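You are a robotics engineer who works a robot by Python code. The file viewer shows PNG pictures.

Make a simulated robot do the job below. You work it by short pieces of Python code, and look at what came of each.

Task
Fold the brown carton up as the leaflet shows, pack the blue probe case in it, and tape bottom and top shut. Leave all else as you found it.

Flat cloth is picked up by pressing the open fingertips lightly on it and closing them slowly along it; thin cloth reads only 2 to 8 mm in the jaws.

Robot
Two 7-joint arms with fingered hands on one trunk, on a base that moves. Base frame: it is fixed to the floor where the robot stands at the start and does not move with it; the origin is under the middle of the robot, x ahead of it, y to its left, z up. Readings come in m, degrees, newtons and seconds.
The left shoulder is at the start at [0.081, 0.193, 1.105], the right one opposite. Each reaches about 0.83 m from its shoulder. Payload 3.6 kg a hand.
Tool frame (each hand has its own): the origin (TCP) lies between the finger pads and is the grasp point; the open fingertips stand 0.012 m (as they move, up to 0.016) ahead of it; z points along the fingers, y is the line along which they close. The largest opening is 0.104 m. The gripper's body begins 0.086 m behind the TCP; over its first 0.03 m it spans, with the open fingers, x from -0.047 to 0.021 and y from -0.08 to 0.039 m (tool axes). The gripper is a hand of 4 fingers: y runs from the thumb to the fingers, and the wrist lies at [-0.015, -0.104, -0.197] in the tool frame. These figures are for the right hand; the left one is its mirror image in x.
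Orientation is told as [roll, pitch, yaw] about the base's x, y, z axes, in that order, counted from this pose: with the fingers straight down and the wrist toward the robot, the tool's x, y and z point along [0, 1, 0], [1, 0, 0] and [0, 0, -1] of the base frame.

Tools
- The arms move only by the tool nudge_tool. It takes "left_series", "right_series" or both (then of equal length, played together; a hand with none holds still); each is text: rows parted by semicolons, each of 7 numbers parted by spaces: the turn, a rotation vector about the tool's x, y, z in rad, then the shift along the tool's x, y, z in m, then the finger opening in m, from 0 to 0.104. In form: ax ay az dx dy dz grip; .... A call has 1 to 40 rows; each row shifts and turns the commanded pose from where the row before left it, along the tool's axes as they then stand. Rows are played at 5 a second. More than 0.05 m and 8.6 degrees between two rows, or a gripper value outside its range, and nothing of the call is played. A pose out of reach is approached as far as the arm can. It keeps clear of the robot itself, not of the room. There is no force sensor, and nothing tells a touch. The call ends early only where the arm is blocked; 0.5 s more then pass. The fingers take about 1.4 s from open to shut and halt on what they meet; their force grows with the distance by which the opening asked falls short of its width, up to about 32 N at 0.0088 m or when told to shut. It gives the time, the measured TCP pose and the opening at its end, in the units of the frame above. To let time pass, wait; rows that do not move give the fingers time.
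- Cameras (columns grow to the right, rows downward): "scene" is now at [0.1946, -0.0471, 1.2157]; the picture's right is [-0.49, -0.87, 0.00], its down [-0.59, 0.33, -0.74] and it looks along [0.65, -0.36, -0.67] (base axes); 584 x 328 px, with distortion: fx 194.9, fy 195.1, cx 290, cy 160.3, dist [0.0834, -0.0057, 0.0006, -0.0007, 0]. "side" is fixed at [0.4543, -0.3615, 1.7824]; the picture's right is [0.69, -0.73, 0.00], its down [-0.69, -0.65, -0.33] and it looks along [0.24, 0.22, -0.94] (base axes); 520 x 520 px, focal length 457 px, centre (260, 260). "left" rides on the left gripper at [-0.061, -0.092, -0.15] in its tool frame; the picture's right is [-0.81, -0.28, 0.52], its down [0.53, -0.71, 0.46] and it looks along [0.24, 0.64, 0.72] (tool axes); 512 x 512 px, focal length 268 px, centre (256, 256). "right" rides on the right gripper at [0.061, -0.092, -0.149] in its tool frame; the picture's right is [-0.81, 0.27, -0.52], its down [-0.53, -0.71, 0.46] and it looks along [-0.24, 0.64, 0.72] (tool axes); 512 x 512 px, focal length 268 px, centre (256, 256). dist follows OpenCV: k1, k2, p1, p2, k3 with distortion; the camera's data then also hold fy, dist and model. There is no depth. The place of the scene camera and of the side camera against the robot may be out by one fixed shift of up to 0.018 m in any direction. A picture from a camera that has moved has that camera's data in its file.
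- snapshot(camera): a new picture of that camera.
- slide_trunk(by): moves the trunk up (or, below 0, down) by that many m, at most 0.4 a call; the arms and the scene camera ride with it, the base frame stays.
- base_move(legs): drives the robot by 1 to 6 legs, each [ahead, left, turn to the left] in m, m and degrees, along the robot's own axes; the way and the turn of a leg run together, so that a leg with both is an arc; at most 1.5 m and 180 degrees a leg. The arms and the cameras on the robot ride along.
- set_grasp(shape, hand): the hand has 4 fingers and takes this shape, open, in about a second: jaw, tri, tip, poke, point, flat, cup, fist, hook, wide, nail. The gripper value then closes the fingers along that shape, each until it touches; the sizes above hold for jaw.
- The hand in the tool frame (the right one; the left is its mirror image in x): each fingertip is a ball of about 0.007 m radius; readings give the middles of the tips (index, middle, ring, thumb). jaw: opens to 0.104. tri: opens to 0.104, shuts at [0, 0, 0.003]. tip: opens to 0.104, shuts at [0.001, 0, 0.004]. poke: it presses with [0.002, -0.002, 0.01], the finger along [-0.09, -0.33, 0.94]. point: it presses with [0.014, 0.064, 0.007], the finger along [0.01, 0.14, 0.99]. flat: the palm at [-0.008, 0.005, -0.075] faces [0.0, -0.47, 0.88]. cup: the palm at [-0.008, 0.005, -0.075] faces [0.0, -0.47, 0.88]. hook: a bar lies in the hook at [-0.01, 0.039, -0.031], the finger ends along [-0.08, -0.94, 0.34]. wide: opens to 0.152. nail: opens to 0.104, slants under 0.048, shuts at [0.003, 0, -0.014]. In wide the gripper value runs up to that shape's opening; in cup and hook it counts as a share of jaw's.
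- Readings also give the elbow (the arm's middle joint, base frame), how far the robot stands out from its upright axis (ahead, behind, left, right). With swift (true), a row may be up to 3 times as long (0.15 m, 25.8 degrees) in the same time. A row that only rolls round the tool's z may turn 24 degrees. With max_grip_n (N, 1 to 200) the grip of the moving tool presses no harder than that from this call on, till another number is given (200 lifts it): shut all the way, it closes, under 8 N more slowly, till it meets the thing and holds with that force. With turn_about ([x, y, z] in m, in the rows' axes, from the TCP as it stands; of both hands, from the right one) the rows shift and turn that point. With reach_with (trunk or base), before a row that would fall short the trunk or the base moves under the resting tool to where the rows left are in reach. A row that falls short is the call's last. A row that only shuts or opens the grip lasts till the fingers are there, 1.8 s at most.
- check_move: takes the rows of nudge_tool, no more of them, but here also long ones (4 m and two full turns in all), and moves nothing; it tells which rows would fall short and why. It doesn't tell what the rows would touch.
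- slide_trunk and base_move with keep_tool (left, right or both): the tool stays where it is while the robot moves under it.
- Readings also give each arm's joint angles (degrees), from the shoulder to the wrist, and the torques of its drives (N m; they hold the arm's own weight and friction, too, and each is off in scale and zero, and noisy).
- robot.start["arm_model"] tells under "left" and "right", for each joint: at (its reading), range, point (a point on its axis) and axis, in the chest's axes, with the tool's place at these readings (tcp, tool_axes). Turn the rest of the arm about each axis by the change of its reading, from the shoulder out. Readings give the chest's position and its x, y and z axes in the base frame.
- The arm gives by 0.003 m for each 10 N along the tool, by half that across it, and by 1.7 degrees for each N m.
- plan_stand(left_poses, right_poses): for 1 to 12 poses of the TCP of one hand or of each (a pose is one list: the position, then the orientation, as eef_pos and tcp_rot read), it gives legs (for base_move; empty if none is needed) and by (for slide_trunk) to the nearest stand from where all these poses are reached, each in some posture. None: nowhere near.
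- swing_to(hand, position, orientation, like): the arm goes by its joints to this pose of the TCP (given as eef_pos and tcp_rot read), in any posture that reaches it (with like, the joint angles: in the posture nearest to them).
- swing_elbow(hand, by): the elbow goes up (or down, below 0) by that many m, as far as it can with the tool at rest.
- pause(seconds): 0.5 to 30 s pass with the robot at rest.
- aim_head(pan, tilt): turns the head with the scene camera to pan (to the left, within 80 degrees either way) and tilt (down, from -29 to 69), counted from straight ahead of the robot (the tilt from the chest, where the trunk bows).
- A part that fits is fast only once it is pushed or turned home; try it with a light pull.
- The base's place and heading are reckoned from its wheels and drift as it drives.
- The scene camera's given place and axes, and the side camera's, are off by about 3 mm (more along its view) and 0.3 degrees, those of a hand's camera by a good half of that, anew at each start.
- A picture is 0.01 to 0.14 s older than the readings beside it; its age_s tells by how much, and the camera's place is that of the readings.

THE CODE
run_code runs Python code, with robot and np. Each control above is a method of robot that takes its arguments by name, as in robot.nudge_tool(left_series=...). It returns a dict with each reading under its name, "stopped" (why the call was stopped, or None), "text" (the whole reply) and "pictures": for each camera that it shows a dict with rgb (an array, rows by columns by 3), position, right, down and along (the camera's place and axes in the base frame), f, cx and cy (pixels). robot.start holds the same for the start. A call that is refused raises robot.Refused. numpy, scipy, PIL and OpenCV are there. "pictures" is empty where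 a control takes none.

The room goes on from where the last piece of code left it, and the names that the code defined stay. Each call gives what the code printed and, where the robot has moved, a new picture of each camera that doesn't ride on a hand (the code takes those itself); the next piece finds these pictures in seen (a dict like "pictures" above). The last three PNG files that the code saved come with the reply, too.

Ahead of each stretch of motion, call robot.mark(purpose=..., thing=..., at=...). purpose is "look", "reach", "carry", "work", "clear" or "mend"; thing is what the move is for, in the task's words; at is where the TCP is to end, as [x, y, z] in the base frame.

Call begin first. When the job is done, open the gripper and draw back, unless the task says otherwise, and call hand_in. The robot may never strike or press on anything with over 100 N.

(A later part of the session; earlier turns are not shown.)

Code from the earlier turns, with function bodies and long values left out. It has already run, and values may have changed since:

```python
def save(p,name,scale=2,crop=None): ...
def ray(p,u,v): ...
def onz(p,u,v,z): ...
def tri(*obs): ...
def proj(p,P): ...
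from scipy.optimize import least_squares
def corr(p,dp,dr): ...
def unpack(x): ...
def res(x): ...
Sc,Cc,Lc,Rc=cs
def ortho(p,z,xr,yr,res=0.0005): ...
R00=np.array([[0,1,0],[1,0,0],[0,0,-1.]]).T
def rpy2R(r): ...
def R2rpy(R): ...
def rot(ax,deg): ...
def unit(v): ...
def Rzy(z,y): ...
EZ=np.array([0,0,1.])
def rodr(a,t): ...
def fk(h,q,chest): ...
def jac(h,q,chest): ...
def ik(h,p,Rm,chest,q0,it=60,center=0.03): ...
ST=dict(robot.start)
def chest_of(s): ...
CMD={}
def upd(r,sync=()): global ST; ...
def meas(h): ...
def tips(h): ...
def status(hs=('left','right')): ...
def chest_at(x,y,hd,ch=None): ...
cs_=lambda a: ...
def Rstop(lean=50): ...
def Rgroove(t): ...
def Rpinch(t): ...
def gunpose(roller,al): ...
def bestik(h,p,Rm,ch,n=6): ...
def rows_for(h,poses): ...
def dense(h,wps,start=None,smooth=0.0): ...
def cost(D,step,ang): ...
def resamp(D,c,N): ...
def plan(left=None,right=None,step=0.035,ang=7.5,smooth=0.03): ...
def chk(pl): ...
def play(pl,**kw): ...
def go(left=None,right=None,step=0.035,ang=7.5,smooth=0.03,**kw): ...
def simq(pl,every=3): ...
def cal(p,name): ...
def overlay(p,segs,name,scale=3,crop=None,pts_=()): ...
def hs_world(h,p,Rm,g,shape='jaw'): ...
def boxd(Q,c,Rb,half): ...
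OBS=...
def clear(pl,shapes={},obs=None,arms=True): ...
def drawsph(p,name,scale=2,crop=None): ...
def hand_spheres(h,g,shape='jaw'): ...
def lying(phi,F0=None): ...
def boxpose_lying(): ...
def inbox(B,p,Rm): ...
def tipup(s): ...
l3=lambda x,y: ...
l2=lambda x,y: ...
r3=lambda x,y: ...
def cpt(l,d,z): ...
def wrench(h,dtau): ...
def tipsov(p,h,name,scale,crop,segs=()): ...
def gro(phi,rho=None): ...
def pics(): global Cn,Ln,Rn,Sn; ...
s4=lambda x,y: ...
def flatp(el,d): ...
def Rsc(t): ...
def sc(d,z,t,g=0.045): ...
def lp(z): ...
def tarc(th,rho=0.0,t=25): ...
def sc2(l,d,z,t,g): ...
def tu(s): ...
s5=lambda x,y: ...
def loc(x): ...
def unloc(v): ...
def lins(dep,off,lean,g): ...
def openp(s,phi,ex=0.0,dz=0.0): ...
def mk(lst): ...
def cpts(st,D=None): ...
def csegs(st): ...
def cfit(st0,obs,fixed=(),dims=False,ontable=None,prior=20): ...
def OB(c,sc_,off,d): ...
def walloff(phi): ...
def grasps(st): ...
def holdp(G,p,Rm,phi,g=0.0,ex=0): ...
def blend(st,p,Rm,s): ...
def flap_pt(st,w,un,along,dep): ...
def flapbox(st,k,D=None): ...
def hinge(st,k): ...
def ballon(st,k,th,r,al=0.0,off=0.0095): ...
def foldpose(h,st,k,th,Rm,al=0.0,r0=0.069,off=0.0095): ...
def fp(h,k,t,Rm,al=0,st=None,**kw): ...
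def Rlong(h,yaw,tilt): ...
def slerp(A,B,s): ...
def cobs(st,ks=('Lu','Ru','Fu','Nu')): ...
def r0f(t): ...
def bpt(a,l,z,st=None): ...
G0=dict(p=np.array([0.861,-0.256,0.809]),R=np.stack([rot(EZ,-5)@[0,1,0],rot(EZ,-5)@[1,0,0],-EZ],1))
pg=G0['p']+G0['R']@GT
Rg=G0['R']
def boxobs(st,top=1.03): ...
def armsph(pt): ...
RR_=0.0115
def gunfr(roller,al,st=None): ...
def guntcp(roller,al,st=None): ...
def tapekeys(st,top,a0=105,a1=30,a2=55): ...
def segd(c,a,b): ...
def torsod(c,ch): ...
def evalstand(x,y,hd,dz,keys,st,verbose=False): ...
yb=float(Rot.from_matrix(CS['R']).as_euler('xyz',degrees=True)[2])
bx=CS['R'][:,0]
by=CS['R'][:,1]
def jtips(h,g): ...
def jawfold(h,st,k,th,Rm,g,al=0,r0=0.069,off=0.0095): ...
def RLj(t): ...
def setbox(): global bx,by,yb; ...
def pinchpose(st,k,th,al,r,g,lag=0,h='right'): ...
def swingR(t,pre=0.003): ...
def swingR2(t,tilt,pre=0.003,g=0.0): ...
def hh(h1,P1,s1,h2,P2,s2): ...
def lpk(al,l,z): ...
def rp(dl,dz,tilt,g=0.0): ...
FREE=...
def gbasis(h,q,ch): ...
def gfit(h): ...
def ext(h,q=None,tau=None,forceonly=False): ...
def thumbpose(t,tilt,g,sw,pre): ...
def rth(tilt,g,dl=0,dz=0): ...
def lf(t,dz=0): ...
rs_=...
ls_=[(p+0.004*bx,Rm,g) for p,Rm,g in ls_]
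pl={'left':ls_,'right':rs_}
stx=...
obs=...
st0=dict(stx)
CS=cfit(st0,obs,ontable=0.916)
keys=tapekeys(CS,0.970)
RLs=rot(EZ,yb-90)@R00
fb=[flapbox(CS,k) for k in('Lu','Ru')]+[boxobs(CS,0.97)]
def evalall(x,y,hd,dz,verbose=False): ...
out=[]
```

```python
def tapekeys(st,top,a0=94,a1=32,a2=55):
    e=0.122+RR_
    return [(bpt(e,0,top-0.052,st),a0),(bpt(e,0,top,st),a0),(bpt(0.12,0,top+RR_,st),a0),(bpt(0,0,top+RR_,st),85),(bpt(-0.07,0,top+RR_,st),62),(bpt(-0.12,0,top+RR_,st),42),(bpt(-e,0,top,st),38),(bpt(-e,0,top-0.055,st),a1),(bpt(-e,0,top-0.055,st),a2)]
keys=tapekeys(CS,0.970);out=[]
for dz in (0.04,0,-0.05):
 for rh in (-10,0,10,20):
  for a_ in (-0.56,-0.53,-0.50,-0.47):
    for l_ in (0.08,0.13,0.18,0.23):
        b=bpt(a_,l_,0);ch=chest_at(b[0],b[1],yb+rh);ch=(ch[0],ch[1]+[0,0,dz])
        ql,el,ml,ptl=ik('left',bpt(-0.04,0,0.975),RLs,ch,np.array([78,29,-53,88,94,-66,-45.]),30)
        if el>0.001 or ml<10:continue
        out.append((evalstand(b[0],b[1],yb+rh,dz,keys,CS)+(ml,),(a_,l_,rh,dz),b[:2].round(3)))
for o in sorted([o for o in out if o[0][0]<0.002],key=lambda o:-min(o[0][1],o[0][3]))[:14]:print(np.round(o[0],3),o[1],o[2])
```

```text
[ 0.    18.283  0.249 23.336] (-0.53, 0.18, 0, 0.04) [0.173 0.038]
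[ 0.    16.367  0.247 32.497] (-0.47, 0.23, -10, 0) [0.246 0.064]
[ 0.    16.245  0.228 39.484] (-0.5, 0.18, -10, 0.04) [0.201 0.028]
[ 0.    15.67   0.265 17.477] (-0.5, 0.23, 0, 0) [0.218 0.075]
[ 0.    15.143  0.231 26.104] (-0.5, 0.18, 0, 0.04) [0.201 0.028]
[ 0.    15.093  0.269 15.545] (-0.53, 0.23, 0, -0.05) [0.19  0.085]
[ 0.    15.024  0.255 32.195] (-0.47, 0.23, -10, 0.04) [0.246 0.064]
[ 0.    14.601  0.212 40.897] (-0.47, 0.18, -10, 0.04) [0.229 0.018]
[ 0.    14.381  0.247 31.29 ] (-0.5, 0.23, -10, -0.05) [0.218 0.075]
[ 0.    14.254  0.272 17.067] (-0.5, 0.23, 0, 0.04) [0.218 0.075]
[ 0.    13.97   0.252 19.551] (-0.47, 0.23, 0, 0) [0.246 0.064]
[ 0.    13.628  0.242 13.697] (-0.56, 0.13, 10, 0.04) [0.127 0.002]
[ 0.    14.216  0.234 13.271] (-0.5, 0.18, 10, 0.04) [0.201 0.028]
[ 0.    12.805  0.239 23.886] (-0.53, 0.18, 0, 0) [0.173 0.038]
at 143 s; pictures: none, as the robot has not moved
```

```python
import contextlib,copy
def basepose(): return np.array(ST['robot x, y, heading'],float)
def btrans(b0,b1):
    Q=rot(EZ,b1[2]-b0[2]);t=np.array([b1[0],b1[1],0])-Q@[b0[0],b0[1],0];return Q,t
@contextlib.contextmanager
def virt(b1,poses=None,qs=None):
    global ST,CMD
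    S0_,C0_=ST,CMD;Q,t=btrans(basepose(),b1);ST=dict(ST);CMD={h:list((poses or {}).get(h,C0_[h])) for h in C0_}
    for h in CMD: CMD[h]=[Q@CMD[h][0]+t,Q@CMD[h][1],CMD[h][2]]
    ST['chest position']=list(Q@np.array(ST['chest position'])+t);ST['chest axes']=(np.array(ST['chest axes'])@Q.T).tolist();ST['robot x, y, heading']=list(b1)
    for h,q in (qs or {}).items():ST[h+'_joint angles']=list(q)
    try: yield
    finally: ST,CMD=S0_,C0_
def bodyp(v,b=None):
    b=basepose() if b is None else b;return rot(EZ,b[2])@np.array([v[0],v[1],0])+[b[0],b[1],v[2]]
def leg(b1):
    b0=basepose();dl=rot(EZ,-(b0[2]+b1[2])/2)@[b1[0]-b0[0],b1[1]-b0[1],0];return [float(dl[0]),float(dl[1]),float(b1[2]-b0[2])]
BP=np.array([0.25,0.05,-10.]);b0=basepose()
OBX=dict(OBS,**cobs(CS,('Lu','Ru')),box=boxobs(CS,0.97))
Lpark=(bodyp((0.385,0.13,1.06)),rot(EZ,b0[2]-55)@R00,0)
Q,t=btrans(BP,b0);Rride=(Q@np.array([0.80,-0.15,1.10])+t,Q@rot(EZ,10)@Rg,0.06)
wl=[(CMD['left'][0]+0.035*by+[0,0,0.02],CMD['left'][1],0),Lpark]
wr_=[(CMD['right'][0]+[0,0,0.03],slerp(CMD['right'][1],Rride[1],0.25),0.01),Rride]
pl=plan(wl,wr_,step=0.035,ang=8,smooth=0.02);clear(pl,obs=OBX);simq(pl,4);print(chk(pl),leg(BP))
for s in (0.33,0.66,1):
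    with virt(b0+s*(BP-b0),{'left':Lpark,'right':Rride}):
        print(s,CMD['left'][0].round(3),CMD['right'][0].round(3));clear({h:[tuple(CMD[h])]*3 for h in CMD},obs=OBX)
with virt(BP,{'left':Lpark,'right':Rride},{'right':[95,25,-70,70,45,-85,50]}):
    p2=plan(right=[(pg+[0,0,0.12],Rg,0.06),(pg,Rg,0.06)]);clear(p2,obs=OBX);simq(p2)
```

```text
clear ('left', 'Lu') 0.027 row 0 sphere 0
  clear ('left', 'box') 0.029 row 0 sphere 0
  clear ('right', 'Lu') 0.045 row 9 sphere 0
  clear ('right', 'Ru') 0.052 row 0 sphere 15
left 0 [ 0.686 -0.213  0.989] e 0.000 m 50 [ 74.  27. -43.  78.  90. -56. -21.] el [0.42 0.12 1.07] wr [ 0.66 -0.03  1.12]
left 4 [ 0.609 -0.146  1.023] e 0.000 m 38 [ 73.  44. -45. 106.  83. -63.  -4.] el [0.39 0.2  1.1 ] wr [0.58 0.   1.19]
left 8 [ 0.522 -0.084  1.053] e 0.000 m 15 [ 79.  60. -48. 129.  82. -70.   8.] el [0.36 0.27 1.15] wr [0.49 0.03 1.24]
left 9 [ 0.5   -0.069  1.06 ] e 0.000 m 10 [ 82.  64. -49. 134.  83. -72.  10.] el [0.35 0.28 1.17] wr [0.46 0.03 1.26]
right 0 [ 0.668 -0.35   1.091] e 0.000 m 44 [ 96.  42. -58.  71. 118. -71. -56.] el [ 0.36 -0.57  1.17] wr [ 0.63 -0.52  1.24]
right 4 [ 0.668 -0.34   1.106] e 0.000 m 53 [ 98.  46. -60.  91.  90. -62.  -9.] el [ 0.34 -0.59  1.18] wr [ 0.58 -0.46  1.28]
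right 8 [ 0.667 -0.323  1.101] e 0.000 m 41 [106.  41. -70.  99.  67. -74.  35.] el [ 0.37 -0.57  1.21] wr [ 0.57 -0.37  1.29]
right 9 [ 0.667 -0.318  1.1  ] e 0.000 m 37 [109.  38. -73.  98.  64. -78.  44.] el [ 0.38 -0.56  1.22] wr [ 0.57 -0.35  1.3 ]
check 10 rows: every row is in reach
left fingertips at the last pose, as now bent (base frame): [[0.496, -0.071, 1.057], [0.505, -0.063, 1.107], [0.517, -0.051, 1.115], [0.492, -0.07, 1.101]]
right fingertips at the last pose, as now bent (base frame): [[0.675, -0.313, 1.095], [0.678, -0.33, 1.095], [0.681, -0.347, 1.099], [0.657, -0.322, 1.096]]
True [0.11594628909354215, 0.22739427883180516, -4.2]
0.33 [ 0.55  -0.009  1.06 ] [ 0.711 -0.263  1.1  ]
  clear ('right', 'Lu') 0.040 row 0 sphere 15
0.66 [0.6  0.05 1.06] [ 0.755 -0.207  1.1  ]
1 [0.652 0.111 1.06 ] [ 0.8  -0.15  1.1 ]
  clear ('right', 'table') 0.019 row 9 sphere 0
  clear ('right', 'leaflet') 0.035 row 7 sphere 26
  clear ('right', 'Lu') 0.010 row 8 sphere 32
right 0 [ 0.817 -0.136  1.074] e 0.000 m 34 [101.  33. -66.  95.  56. -81.  43.] el [ 0.51 -0.34  1.18] wr [ 0.71 -0.16  1.27]
right 3 [ 0.869 -0.092  0.996] e 0.000 m 43 [ 98.  21. -74.  79.  48. -72.  49.] el [ 0.54 -0.29  1.16] wr [ 0.76 -0.11  1.19]
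right 6 [ 0.912 -0.055  0.912] e 0.000 m 29 [ 93.   6. -77.  54.  41. -61.  49.] el [ 0.56 -0.21  1.13] wr [ 0.81 -0.06  1.11]
right 9 [ 0.913 -0.055  0.809] e 0.000 m 20 [ 85.  -3. -76.  33.  37. -45.  44.] el [ 0.55 -0.16  1.09] wr [ 0.81 -0.06  1.01]
at 143 s; pictures: scene, side
```

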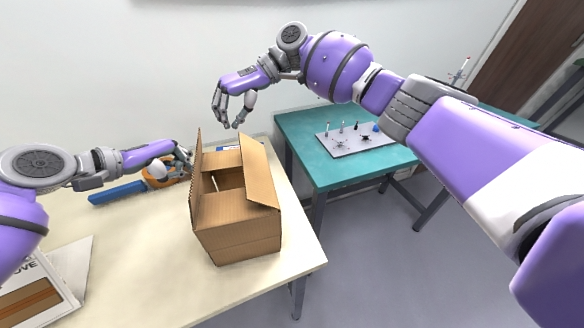

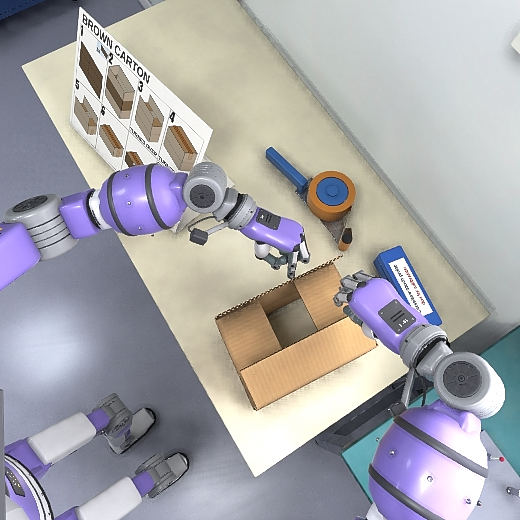

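```python
BP=np.array([0.25,0.065,-10.])
robot.mark(purpose='reach',thing='tape gun',at=[float(v) for v in pg])
play(pl)
FREE['right'].append((ST['right_joint angles'],ST['right_joint torques'],chest_of(ST)));FREE['left'].append((ST['left_joint angles'],ST['left_joint torques'],chest_of(ST)))
for h in FREE: FREE[h]=[it if len(it)>2 else it+(chest_of(ST),) for it in FREE[h]]
r=robot.base_move(legs=[leg(BP)]);upd(r,('left','right'));status();pics()
save(Rn,'r.png',2);save(Ln,'l.png',2)
```

```text
left pos [0.6515 0.126  1.058 ] rpy [ -0.4   0.1 -64.7] err mm [0. 0. 0.] deg [0. 0. 0.] gap 0.0
   q [77.5, 61.7, -43.8, 134.1, 82.2, -75.1, 10.6] tau [9.44, 3.7, 5.13, 1.95, 0.08, 0.61, -0.04]
right pos [ 0.8038 -0.1338  1.0992] rpy [-0.1 -0.2  5.3] err mm [0. 0. 0.] deg [0. 0. 0.] gap 0.0586
   q [116.9, 40.1, -84.4, 98.7, 68.6, -71.2, 46.4] tau [17.41, 0.17, 9.86, -0.43, -0.61, 0.43, 0.14]
t 148.6 base [0.2513, 0.0636, -9.7] chest [0.2848, 0.0582, 1.2364] [0.9118, -0.1605, -0.378]
at 149 s; pictures: scene, side, r.png, l.png
```

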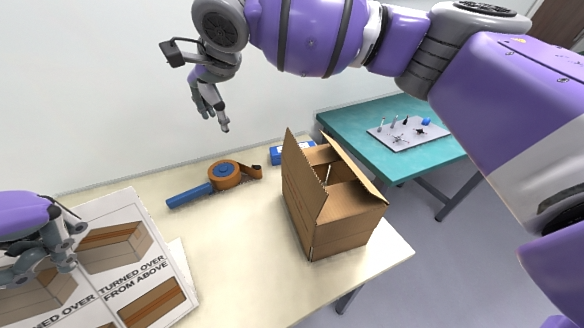

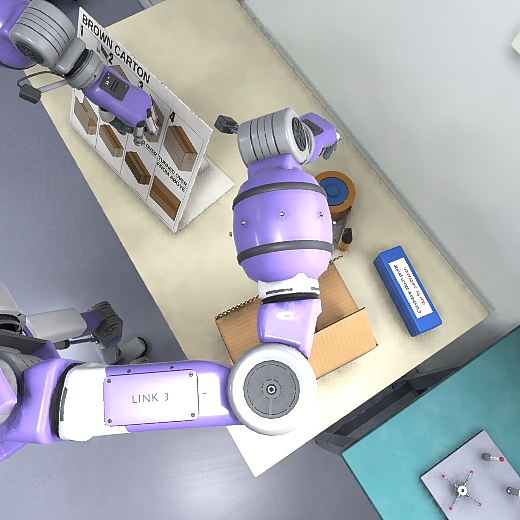

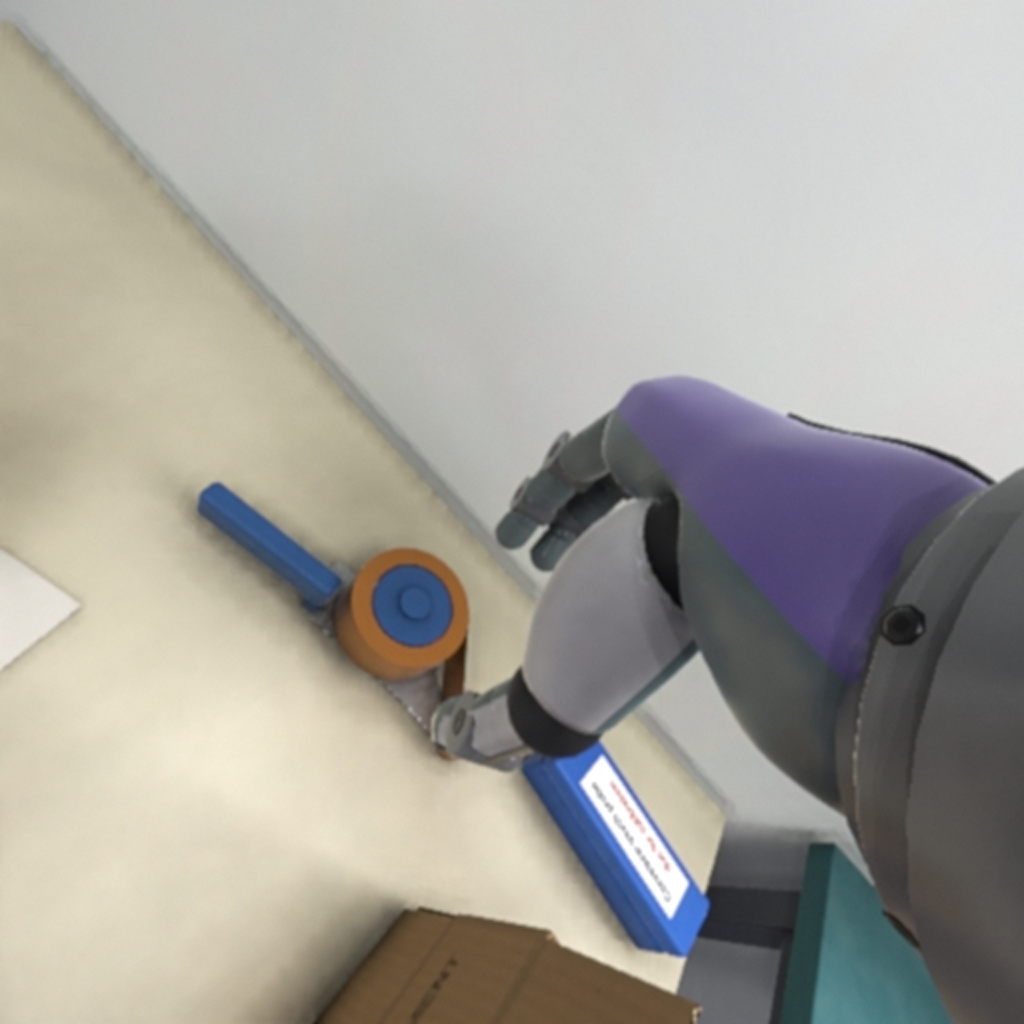

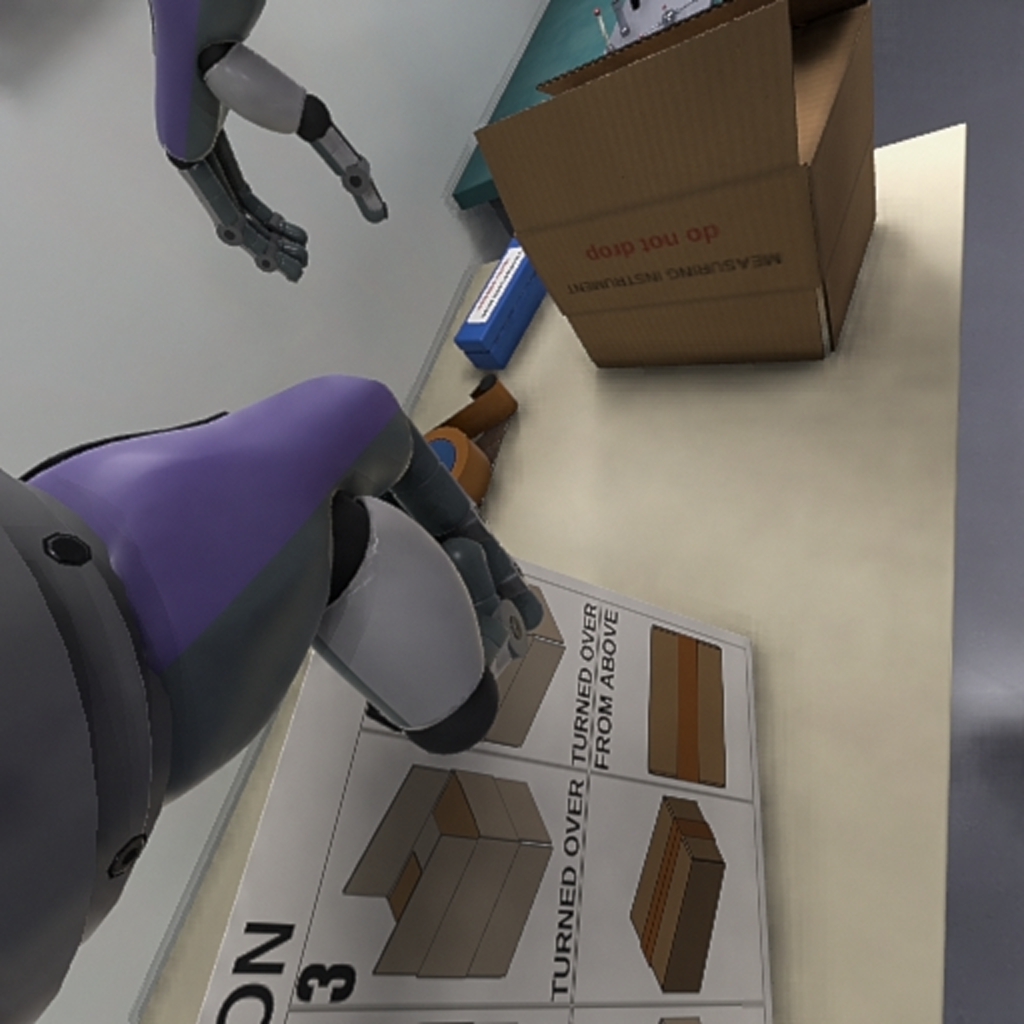

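```python
GM=dict(roll=(0.1057,0.061,0.053),blade=(0.0133,0.026),h0=0.168,h1=0.29,hb=0.0345,hw=0.010,hz=0.016,w=0.025)
def gsegs(G):
    S=[];W=lambda v:G['p']+G['R']@np.array(v,float)
    for (ch_,cb,r) in (GM['roll'],(0,0,RR_)):
        for z in (-GM['w'],GM['w']):
            A=[W([ch_+r*np.cos(a),cb+r*np.sin(a),z]) for a in np.linspace(0,2*np.pi,21)];S+=list(zip(A,A[1:]))
    S.append((W([*GM['blade'],-GM['w']]),W([*GM['blade'],GM['w']])))
    for sb in(-1,1):
        for sz in(-1,1):S.append((W([GM['h0'],GM['hb']+sb*GM['hw'],sz*GM['hz']]),W([GM['h1'],GM['hb']+sb*GM['hw'],sz*GM['hz']])))
    for hh_ in(GM['h0'],GM['h1']):
        A=[W([hh_,GM['hb']+sb*GM['hw'],sz*GM['hz']]) for sb,sz in((-1,-1),(-1,1),(1,1),(1,-1),(-1,-1))];S+=list(zip(A,A[1:]))
    return S
Rfar,Lfar,Cfar=Rn,Ln,Cn
overlay(Ln,csegs(CS)+gsegs(G0),'l.png',2)
pl=plan(right=[(pg+[-0.02,-0.01,0.15],Rg,0.06),(pg+[0,0,0.075],Rg,0.06)],step=0.04);clear(pl,obs=OBX)
if chk(pl):
    play(pl);status(('right',));print(ST['right_elbow']);pics()
    overlay(Rn,gsegs(G0),'r.png',3,(60,170,400,510));overlay(Cn,gsegs(G0)+csegs(CS),'c.png',4,(140,60,420,290))
```

```text
clear ('right', 'leaflet') 0.035 row 6 sphere 26
  clear ('right', 'Lu') 0.030 row 6 sphere 32
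check 7 rows: every row is in reach
right fingertips at the last pose, as now bent (base frame): [[0.949, -0.053, 0.88], [0.948, -0.07, 0.88], [0.947, -0.087, 0.884], [0.874, -0.053, 0.881]]
right pos [ 0.9138 -0.0551  0.8805] rpy [ 0.  -0.1 -5. ] err mm [ 0.6 -0.3 -3.5] deg [-0.  -0.1 -0. ] gap 0.0587
   q [97.5, 7.8, -93.0, 52.3, 51.1, -51.5, 54.5] tau [21.44, -0.32, 6.43, 0.48, -0.54, 0.38, 0.12]
t 150.6 base [0.251, 0.0631, -9.7] chest [0.283, 0.0566, 1.2355] [0.9115, -0.1598, -0.3789]
[0.5637, -0.2024, 1.1475]
at 151 s; pictures: scene, side, l.png, r.png, c.png
```

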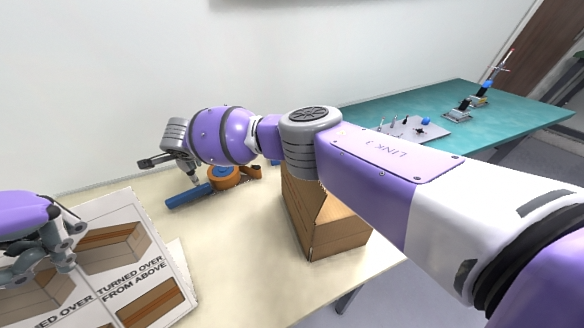

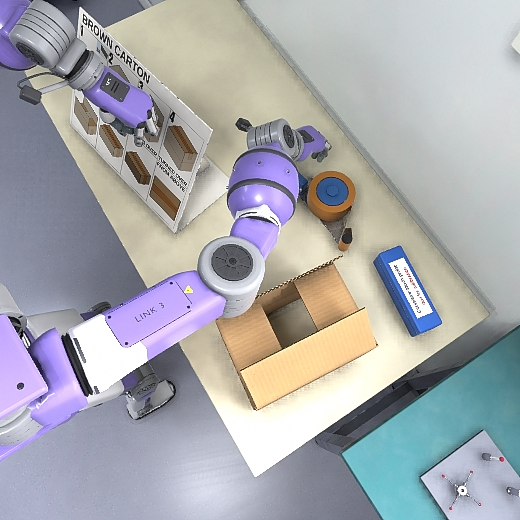

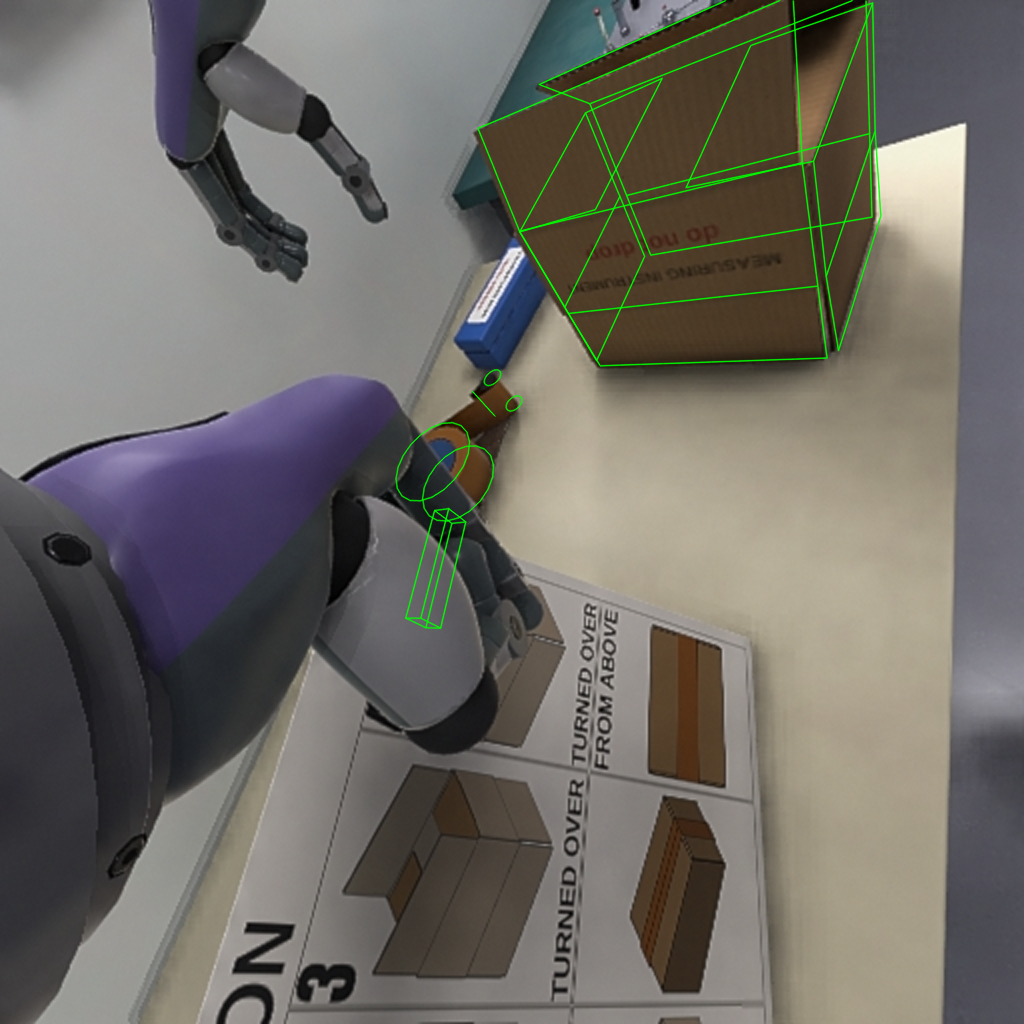

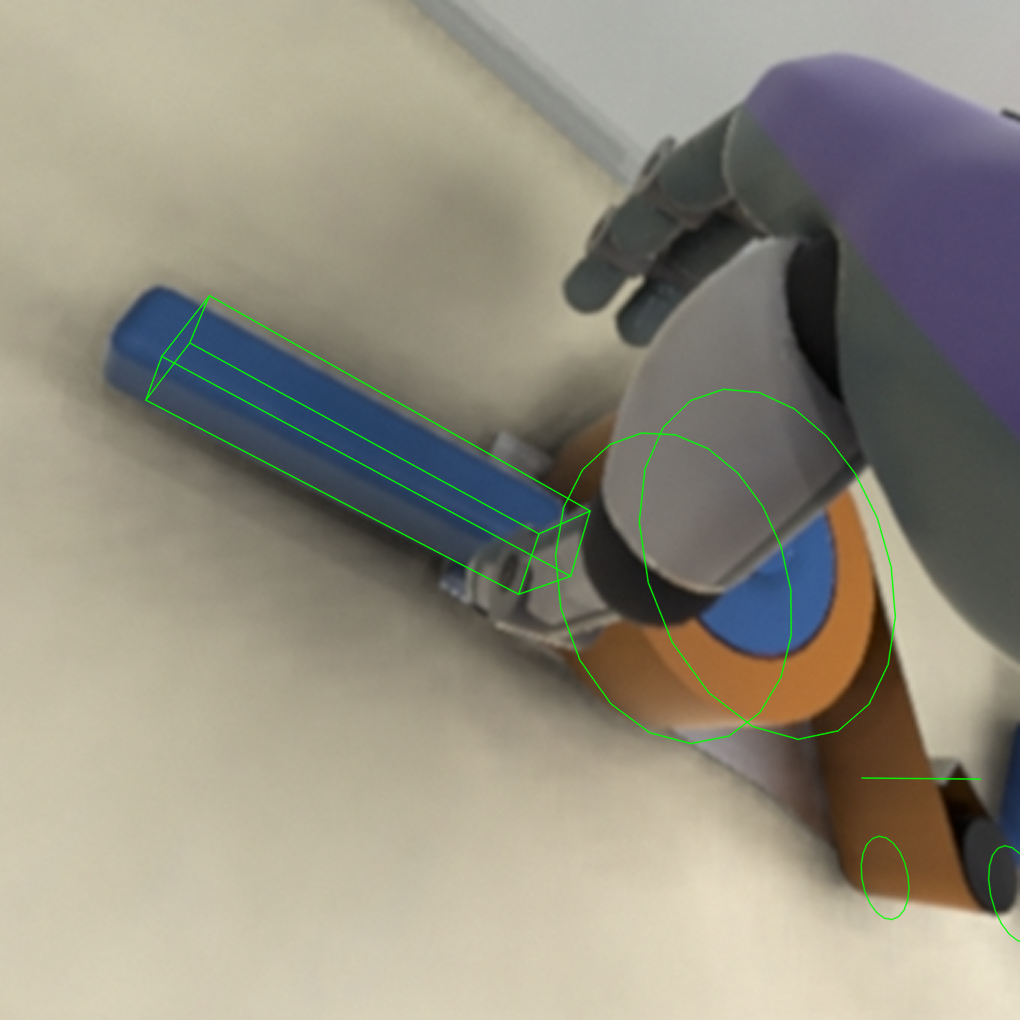

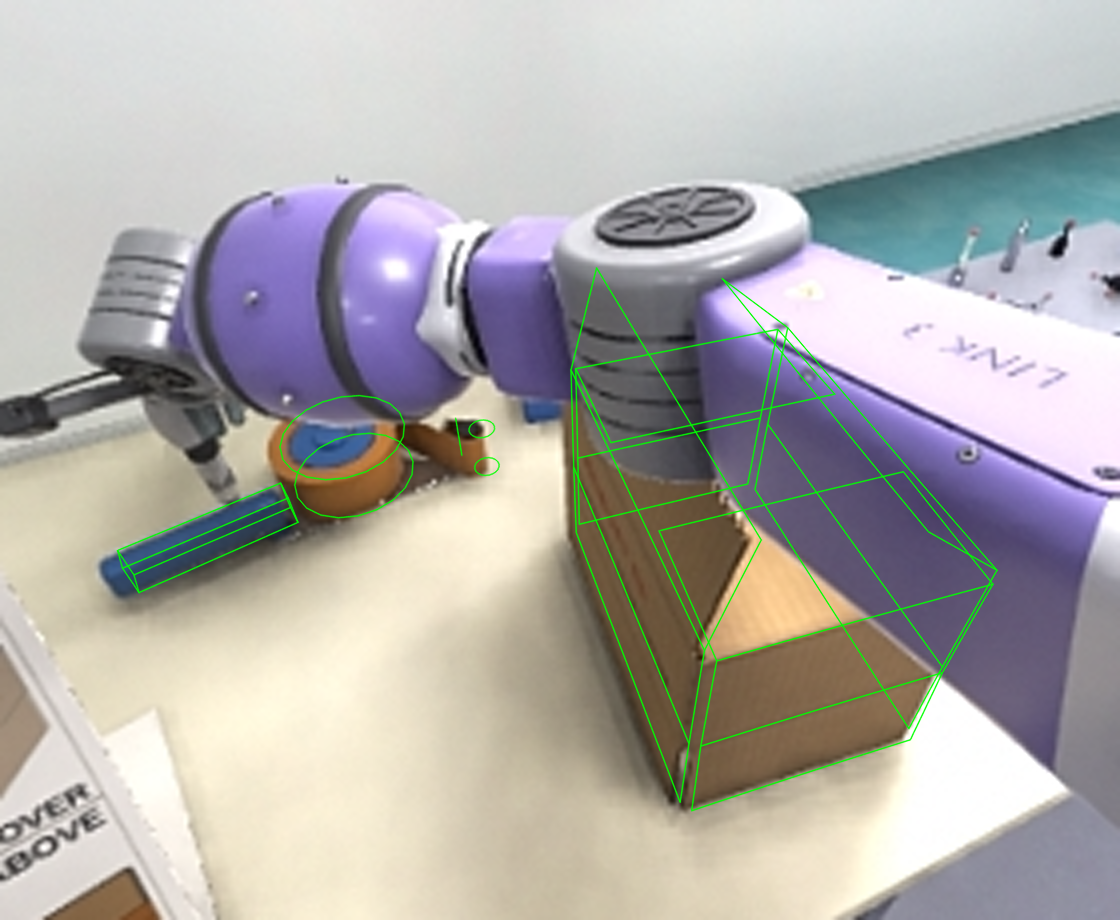

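```python
Rnear=Rn
save(Rnear,'a.png',6,(80,240,260,380));save(Rnear,'b.png',6,(250,330,420,490));save(Rfar,'c.png',6,(85,225,250,390))
```

```text
at 151 s; pictures: a.png, b.png, c.png
```

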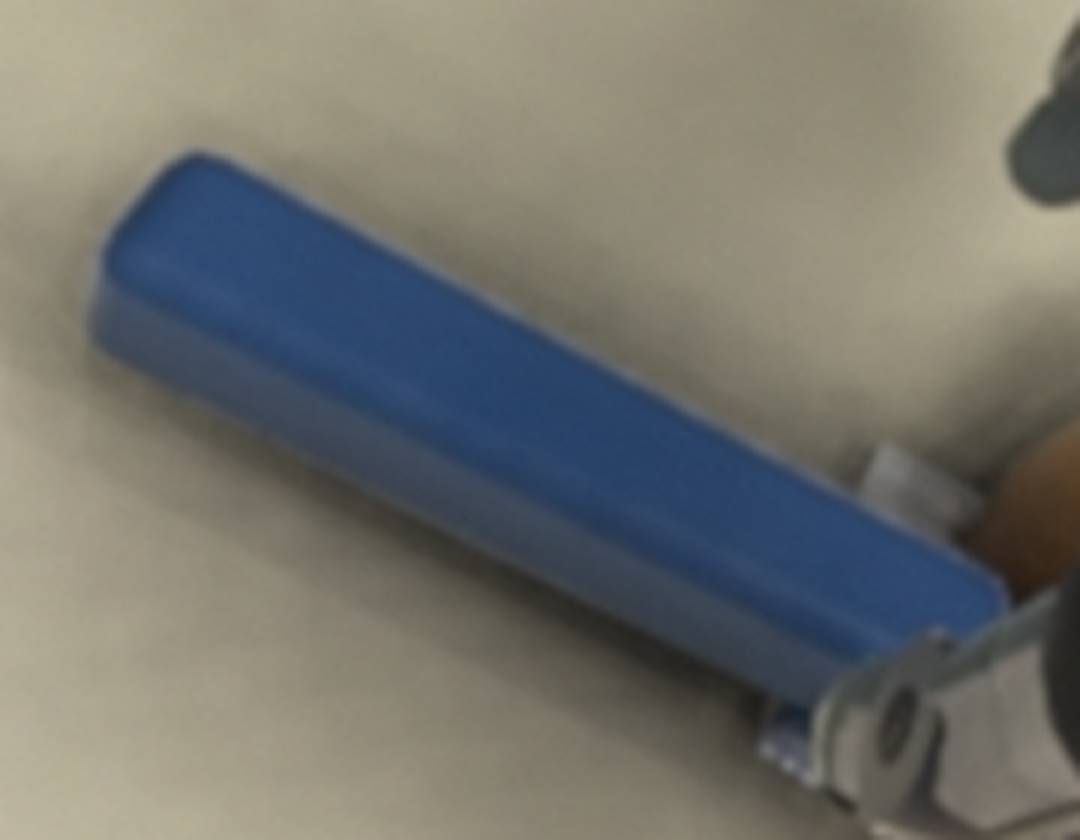

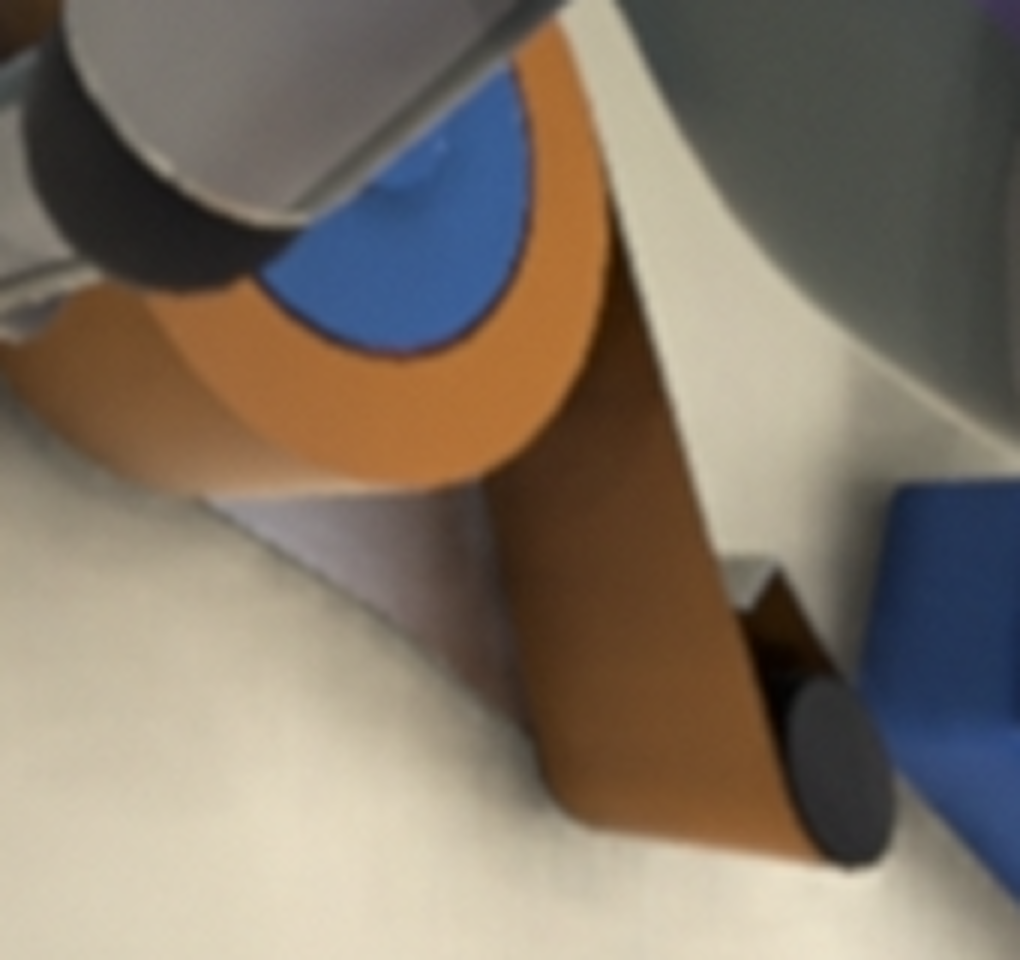

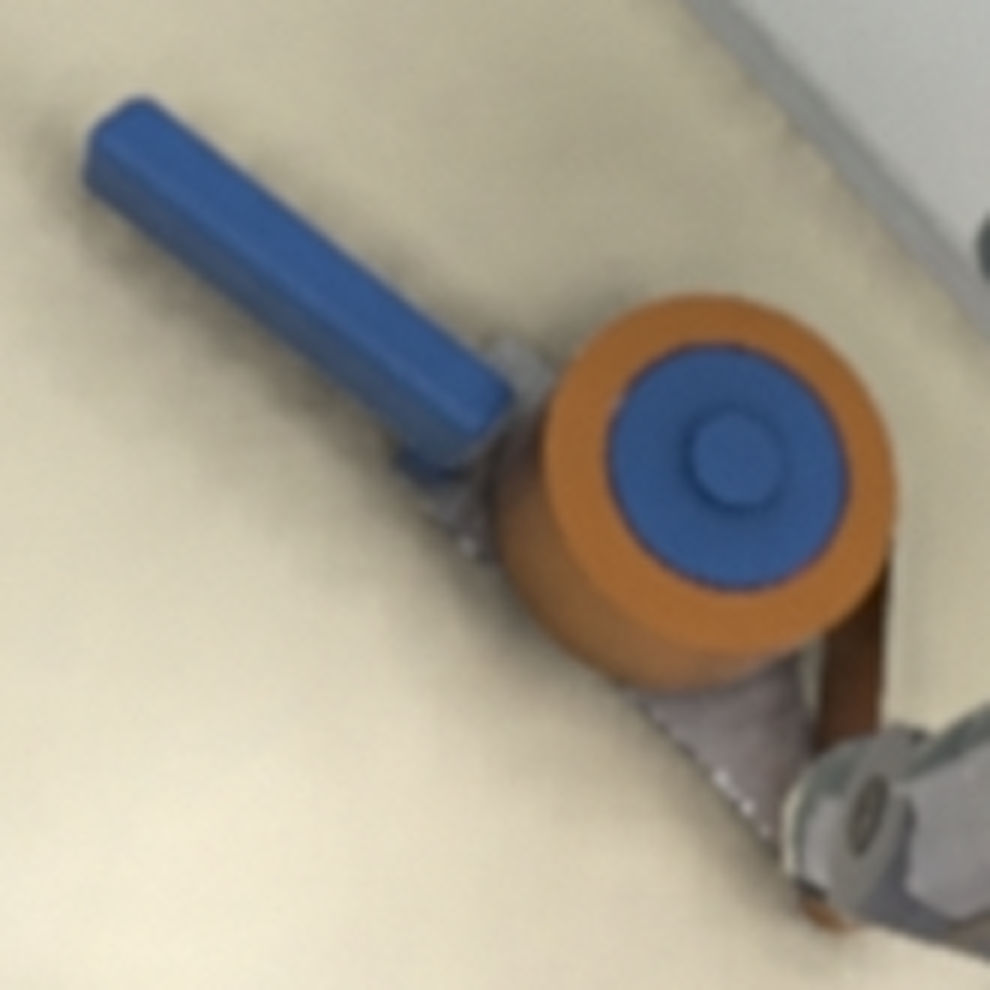

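```python
gk=['rh','rb','rr','bh','bb','h0','h1','hb','hw','hz','rro']
gp0=dict(rh=0.1057,rb=0.061,rr=0.053,bh=0.0133,bb=0.026,h0=0.168,h1=0.29,hb=0.0345,hw=0.010,hz=0.016,rro=0.0115)
def gpts(g):
    return dict(ro_t=(0,0,-0.0255),ro_b=(0,0,0.0255),bl_t=(g['bh'],g['bb'],-0.025),rc_t=(g['rh'],g['rb'],-0.025),he_tf=(g['h1'],g['hb']+g['hw'],-g['hz']),he_tn=(g['h1'],g['hb']-g['hw'],-g['hz']),he_bn=(g['h1'],g['hb']-g['hw'],g['hz']),he_bf=(g['h1'],g['hb']+g['hw'],g['hz']),hs_tf=(g['h0'],g['hb']+g['hw'],-g['hz']),hs_tn=(g['h0'],g['hb']-g['hw'],-g['hz']))
new=OB(Rnear,6,(250,330),dict(ro_t=(842,770),bl_t=(778,562)))+OB(Rnear,6,(80,240),dict(he_tf=(197,140),he_tn=(95,262),he_bn=(83,335),hs_tf=(1015,590)))+OB(Rfar,6,(85,225),dict(rc_t=(726,468),he_tf=(143,90),he_tn=(85,138),he_bn=(80,185),hs_tf=(520,390),hs_tn=(472,440)))
old=OB(Lc,6,(210,60),dict(ro_t=(932,148),bl_t=(853,148),rc_t=(527,308),he_tf=(66,712),he_bn=(128,790),hs_tf=(390,476)))+OB(Rc,7,(100,0),dict(ro_t=(912,580),rc_t=(705,292)))+OB(Sc,8,(255,135),dict(ro_t=(736,828),bl_t=(768,745),rc_t=(619,452),he_tf=(131,90),he_tn=(86,128),he_bn=(86,182),hs_tf=(427,370),hs_tn=(380,415)))
circ=[('ro',250+u/6,330+v/6) for u,v in((820,672),(852,868),(785,740),(897,800))]+[('rl',250+u/6,330+v/6) for u,v in((608,200),(400,490),(540,430),(250,425))]
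def mkG(x,y,z,a): return dict(p=np.array([x,y,z]),R=np.stack([rot(EZ,a)@[0,1,0],rot(EZ,a)@[1,0,0],-EZ],1))
def rs(x):
    g={k:gp0[k]+x[8+i] for i,k in enumerate(gk)};q=gpts(g);r=[]
    for G,ob_ in((mkG(*x[:4]),new),(mkG(*x[4:8]),old)):
        for c,k,u,v in ob_:
            P_=G['p']+G['R']@q[k];dd=(P_-c['position'])@c['along']/c['f'];r+=list((proj(c,P_)[0]-[u,v])*dd/np.hypot(0.0007,0.6*dd))
    G=mkG(*x[:4])
    for k,u,v in circ:
        P_=(onz(Rnear,u,v,x[2]+0.025)-G['p'])@G['R'];r.append((np.hypot(*P_[:2])-g['rro'] if k=='ro' else np.hypot(P_[0]-g['rh'],P_[1]-g['rb'])-g['rr'])/0.0007)
    return np.concatenate([r,x[8:]/0.005,[(x[2]-0.809)/0.002,(x[6]-0.809)/0.002,(x[3]-x[7])/0.7]])
so=least_squares(rs,np.r_[0.861,-0.25,0.809,-5,0.861,-0.256,0.809,-5,np.zeros(11)],loss='soft_l1',x_scale=[0.01]*3+[2]+[0.01]*3+[2]+[0.003]*11)
x=so.x;gp={k:round(float(gp0[k]+x[8+i]),4) for i,k in enumerate(gk)};print(x[:8],gp,np.sqrt(np.mean(so.fun**2)))
GM.update(roll=(gp['rh'],gp['rb'],gp['rr']),blade=(gp['bh'],gp['bb']),h0=gp['h0'],h1=gp['h1'],hb=gp['hb'],hw=gp['hw'],hz=gp['hz']);RR_=gp['rro']
G1=mkG(*x[:4]);GHOME=mkG(*x[4:8])
overlay(Rnear,gsegs(G1),'r.png',3,(60,170,420,510))
```

```text
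[ 0.8661 -0.2478  0.8077 -4.4196  0.8654 -0.2539  0.807  -4.7369] {'rh': 0.1049, 'rb': 0.0578, 'rr': 0.0528, 'bh': 0.0121, 'bb': 0.0241, 'h0': 0.1641, 'h1': 0.2928, 'hb': 0.0316, 'hw': 0.0099, 'hz': 0.0133, 'rro': 0.0122} 0.7979575785930043
at 151 s; pictures: r.png
```

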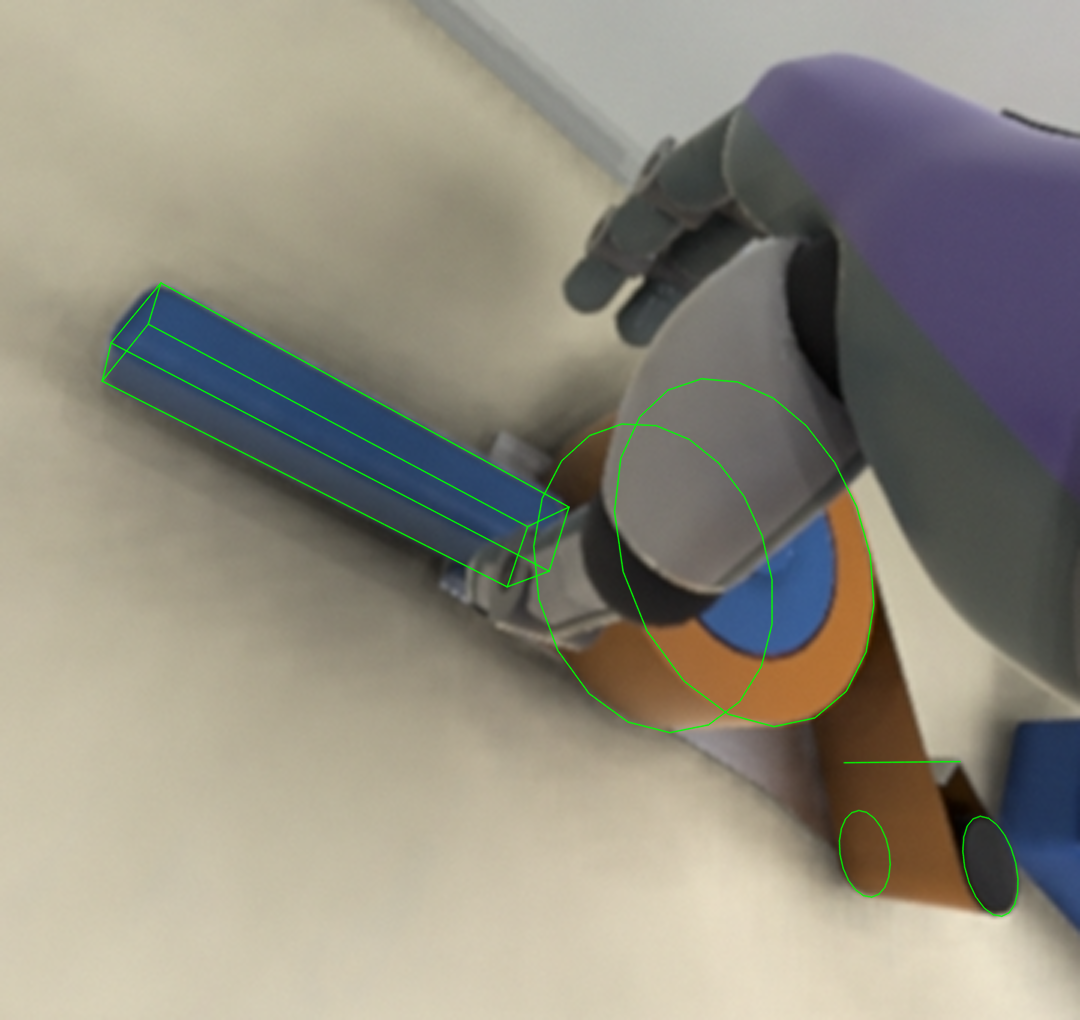

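```python
GT=np.array([0.201,gp['hb'],-0.001]);pg=G1['p']+G1['R']@GT;Rg=G1['R'];print(pg)
ODO=G1['p']-GHOME['p'];ODO[2]=0;print('odo offset',ODO)
CS['p']=CS['p']+[0.0,0.004,0]
OBX=dict(OBS,**cobs(CS,('Lu','Ru')),box=boxobs(CS,0.97))
def armclear(h,poses,obs,q=None,verbose=True):
    q=np.array(ST[h+'_joint angles'] if q is None else q);ch=chest_of(ST);best={}
    for i,(p,Rm,g) in enumerate(poses):
        q,e,m,pt=ik(h,p,Rm,ch,q,8);ax=fk(h,q,ch)[3]
        c=np.vstack([pt[3]+np.outer([-0.03,0,0.03],ax[3]),np.linspace(pt[5],pt[3],7)[1:-1],np.linspace(pt[3],pt[1],5)[1:-1]]);r=np.array([0.047]*3+[0.05,0.06,0.058,0.04,0.04]+[0.05]*3)
        for k,o in obs.items():
            dd=boxd(c,*o)-r
            if k not in best or dd.min()<best[k][0]:best[k]=(dd.min(),i,dd.argmin(),pt[3].round(3))
    if verbose:print({k:(round(float(v[0]),3),)+v[1:] for k,v in best.items() if v[0]<0.05})
    return q
def gunsph(G):
    A=[((0,0,z),0.0125) for z in(-0.014,0,0.014)]+[((0.012,0.02,z),0.008) for z in(-0.02,0,0.02)]+[((0.105+0.04*np.cos(a),0.058+0.04*np.sin(a),z),0.016) for a in np.arange(8)*np.pi/4 for z in(-0.012,0.015)]+[((h_,0.032,0),0.016) for h_ in(0.18,0.22,0.25,0.28)]+[((h_,0.01+0.1*h_,0.027),0.005) for h_ in(0.01,0.05,0.1,0.17)]
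    return np.array([a[0] for a in A])@G['R'].T+G['p'],np.array([a[1] for a in A])
HG=dict(p=-GT,R=np.eye(3)) # gun in the tool frame
def gunof(p,Rm): return dict(p=p+Rm@HG['p'],R=Rm@HG['R'])
def gunclear(poses,obs):
    best={}
    for i,(p,Rm,g) in enumerate(poses):
        c,r=gunsph(gunof(p,Rm))
        for k,o in obs.items():
            dd=boxd(c,*o)-r
            if k not in best or dd.min()<best[k][0]:best[k]=(round(float(dd.min()),3),i,int(dd.argmin()))
    print('gun',{k:v for k,v in best.items() if v[0]<0.05})
pl=plan(right=[(pg+[0,0,0.003],Rg,0.04)],step=0.018,smooth=0);qg=armclear('right',pl['right'],OBX);print(qg.round())
BT=np.array([0.19,0.045,-22.]);Q,t=btrans(BT,basepose())
pe,Re=guntcp(bpt(0.185,0,0.985),94);pr_,Rr_=Q@pe+t,Q@Re;print('ride pose',pr_,gunof(pr_,Rr_)['p'])
C0_=CMD['right'];CMD['right']=[pg,Rg,0]
wl_=[(pg+[0,0,0.04],slerp(Rg,Rr_,0.06),0),(pg+[0,-0.04,0.2],slerp(Rg,Rr_,0.5),0),(pr_,Rr_,0)]
p2=plan(right=wl_,step=0.04,ang=8,smooth=0.03);CMD['right']=C0_
gunclear(p2['right'],OBX);q2=armclear('right',p2['right'],OBX,qg);print(len(p2['right']),q2.round());clear(p2,obs=OBX,arms=False)
```

```text
[ 0.9131 -0.0498  0.8087]
odo offset [0.0008 0.0061 0.    ]
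{'Lu': (0.011, 3, np.int64(0), array([ 0.559, -0.172,  1.118]))}
[ 91.   1. -94.  37.  51. -42.  50.]
ride pose [ 0.9622 -0.2294  1.1833] [ 0.9172 -0.222   0.985 ]
gun {'table': (0.017, 0, 26)}
{'Lu': (0.003, 0, np.int64(0), array([ 0.558, -0.198,  1.126])), 'Ru': (0.041, 6, np.int64(0), array([ 0.514, -0.31 ,  1.142]))}
12 [102.  20. -40.  13. 130. -64.   5.]
  clear ('right', 'table') 0.056 row 0 sphere 5
  clear ('right', 'leaflet') 0.049 row 0 sphere 26
at 151 s; pictures: none, as the robot has not moved
```

```python
pgc=pg+[-0.0005,0.0003,0.0033]
pl=plan(right=[(pgc+[0,0,0.03],Rg,0.045),(pgc,Rg,0.038)],step=0.02,smooth=0)
pl['right']+=[(pgc,Rg,0.0)]
if chk(pl):
    robot.mark(purpose='reach',thing='tape gun',at=[float(v) for v in pg])
    play(pl,max_grip_n=200);status(('right',));print(ST['right_elbow'],ST['right_fingertips']);pics()
    overlay(Rn,gsegs(G1),'r.png',2);overlay(Ln,csegs(CS)+gsegs(G1),'l.png',2)
```

```text
check 5 rows: every row is in reach
right fingertips at the last pose, as now bent (base frame): [[0.949, -0.047, 0.808], [0.947, -0.064, 0.808], [0.947, -0.081, 0.812], [0.873, -0.048, 0.809]]
right pos [ 0.9115 -0.0516  0.81  ] rpy [-0.1 -0.1 -4.1] err mm [-1.1 -2.1 -2. ] deg [-0.1 -0.1  0.3] gap 0.0143
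   q [90.1, 1.5, -93.0, 38.4, 48.4, -42.4, 51.1] tau [20.49, -0.89, 5.5, 0.3, -0.27, 0.36, 0.17]
t 153.2 base [0.251, 0.0631, -9.7] chest [0.2833, 0.0567, 1.2354] [0.9114, -0.1598, -0.3792]
[0.5571, -0.1655, 1.1079] [[0.0018, 0.0146, 0.0039], [-0.0119, 0.0154, 0.0038], [-0.0274, 0.0136, 0.0001], [0.0, -0.0153, 0.0017]]
at 153 s; pictures: scene, side, r.png, l.png
```

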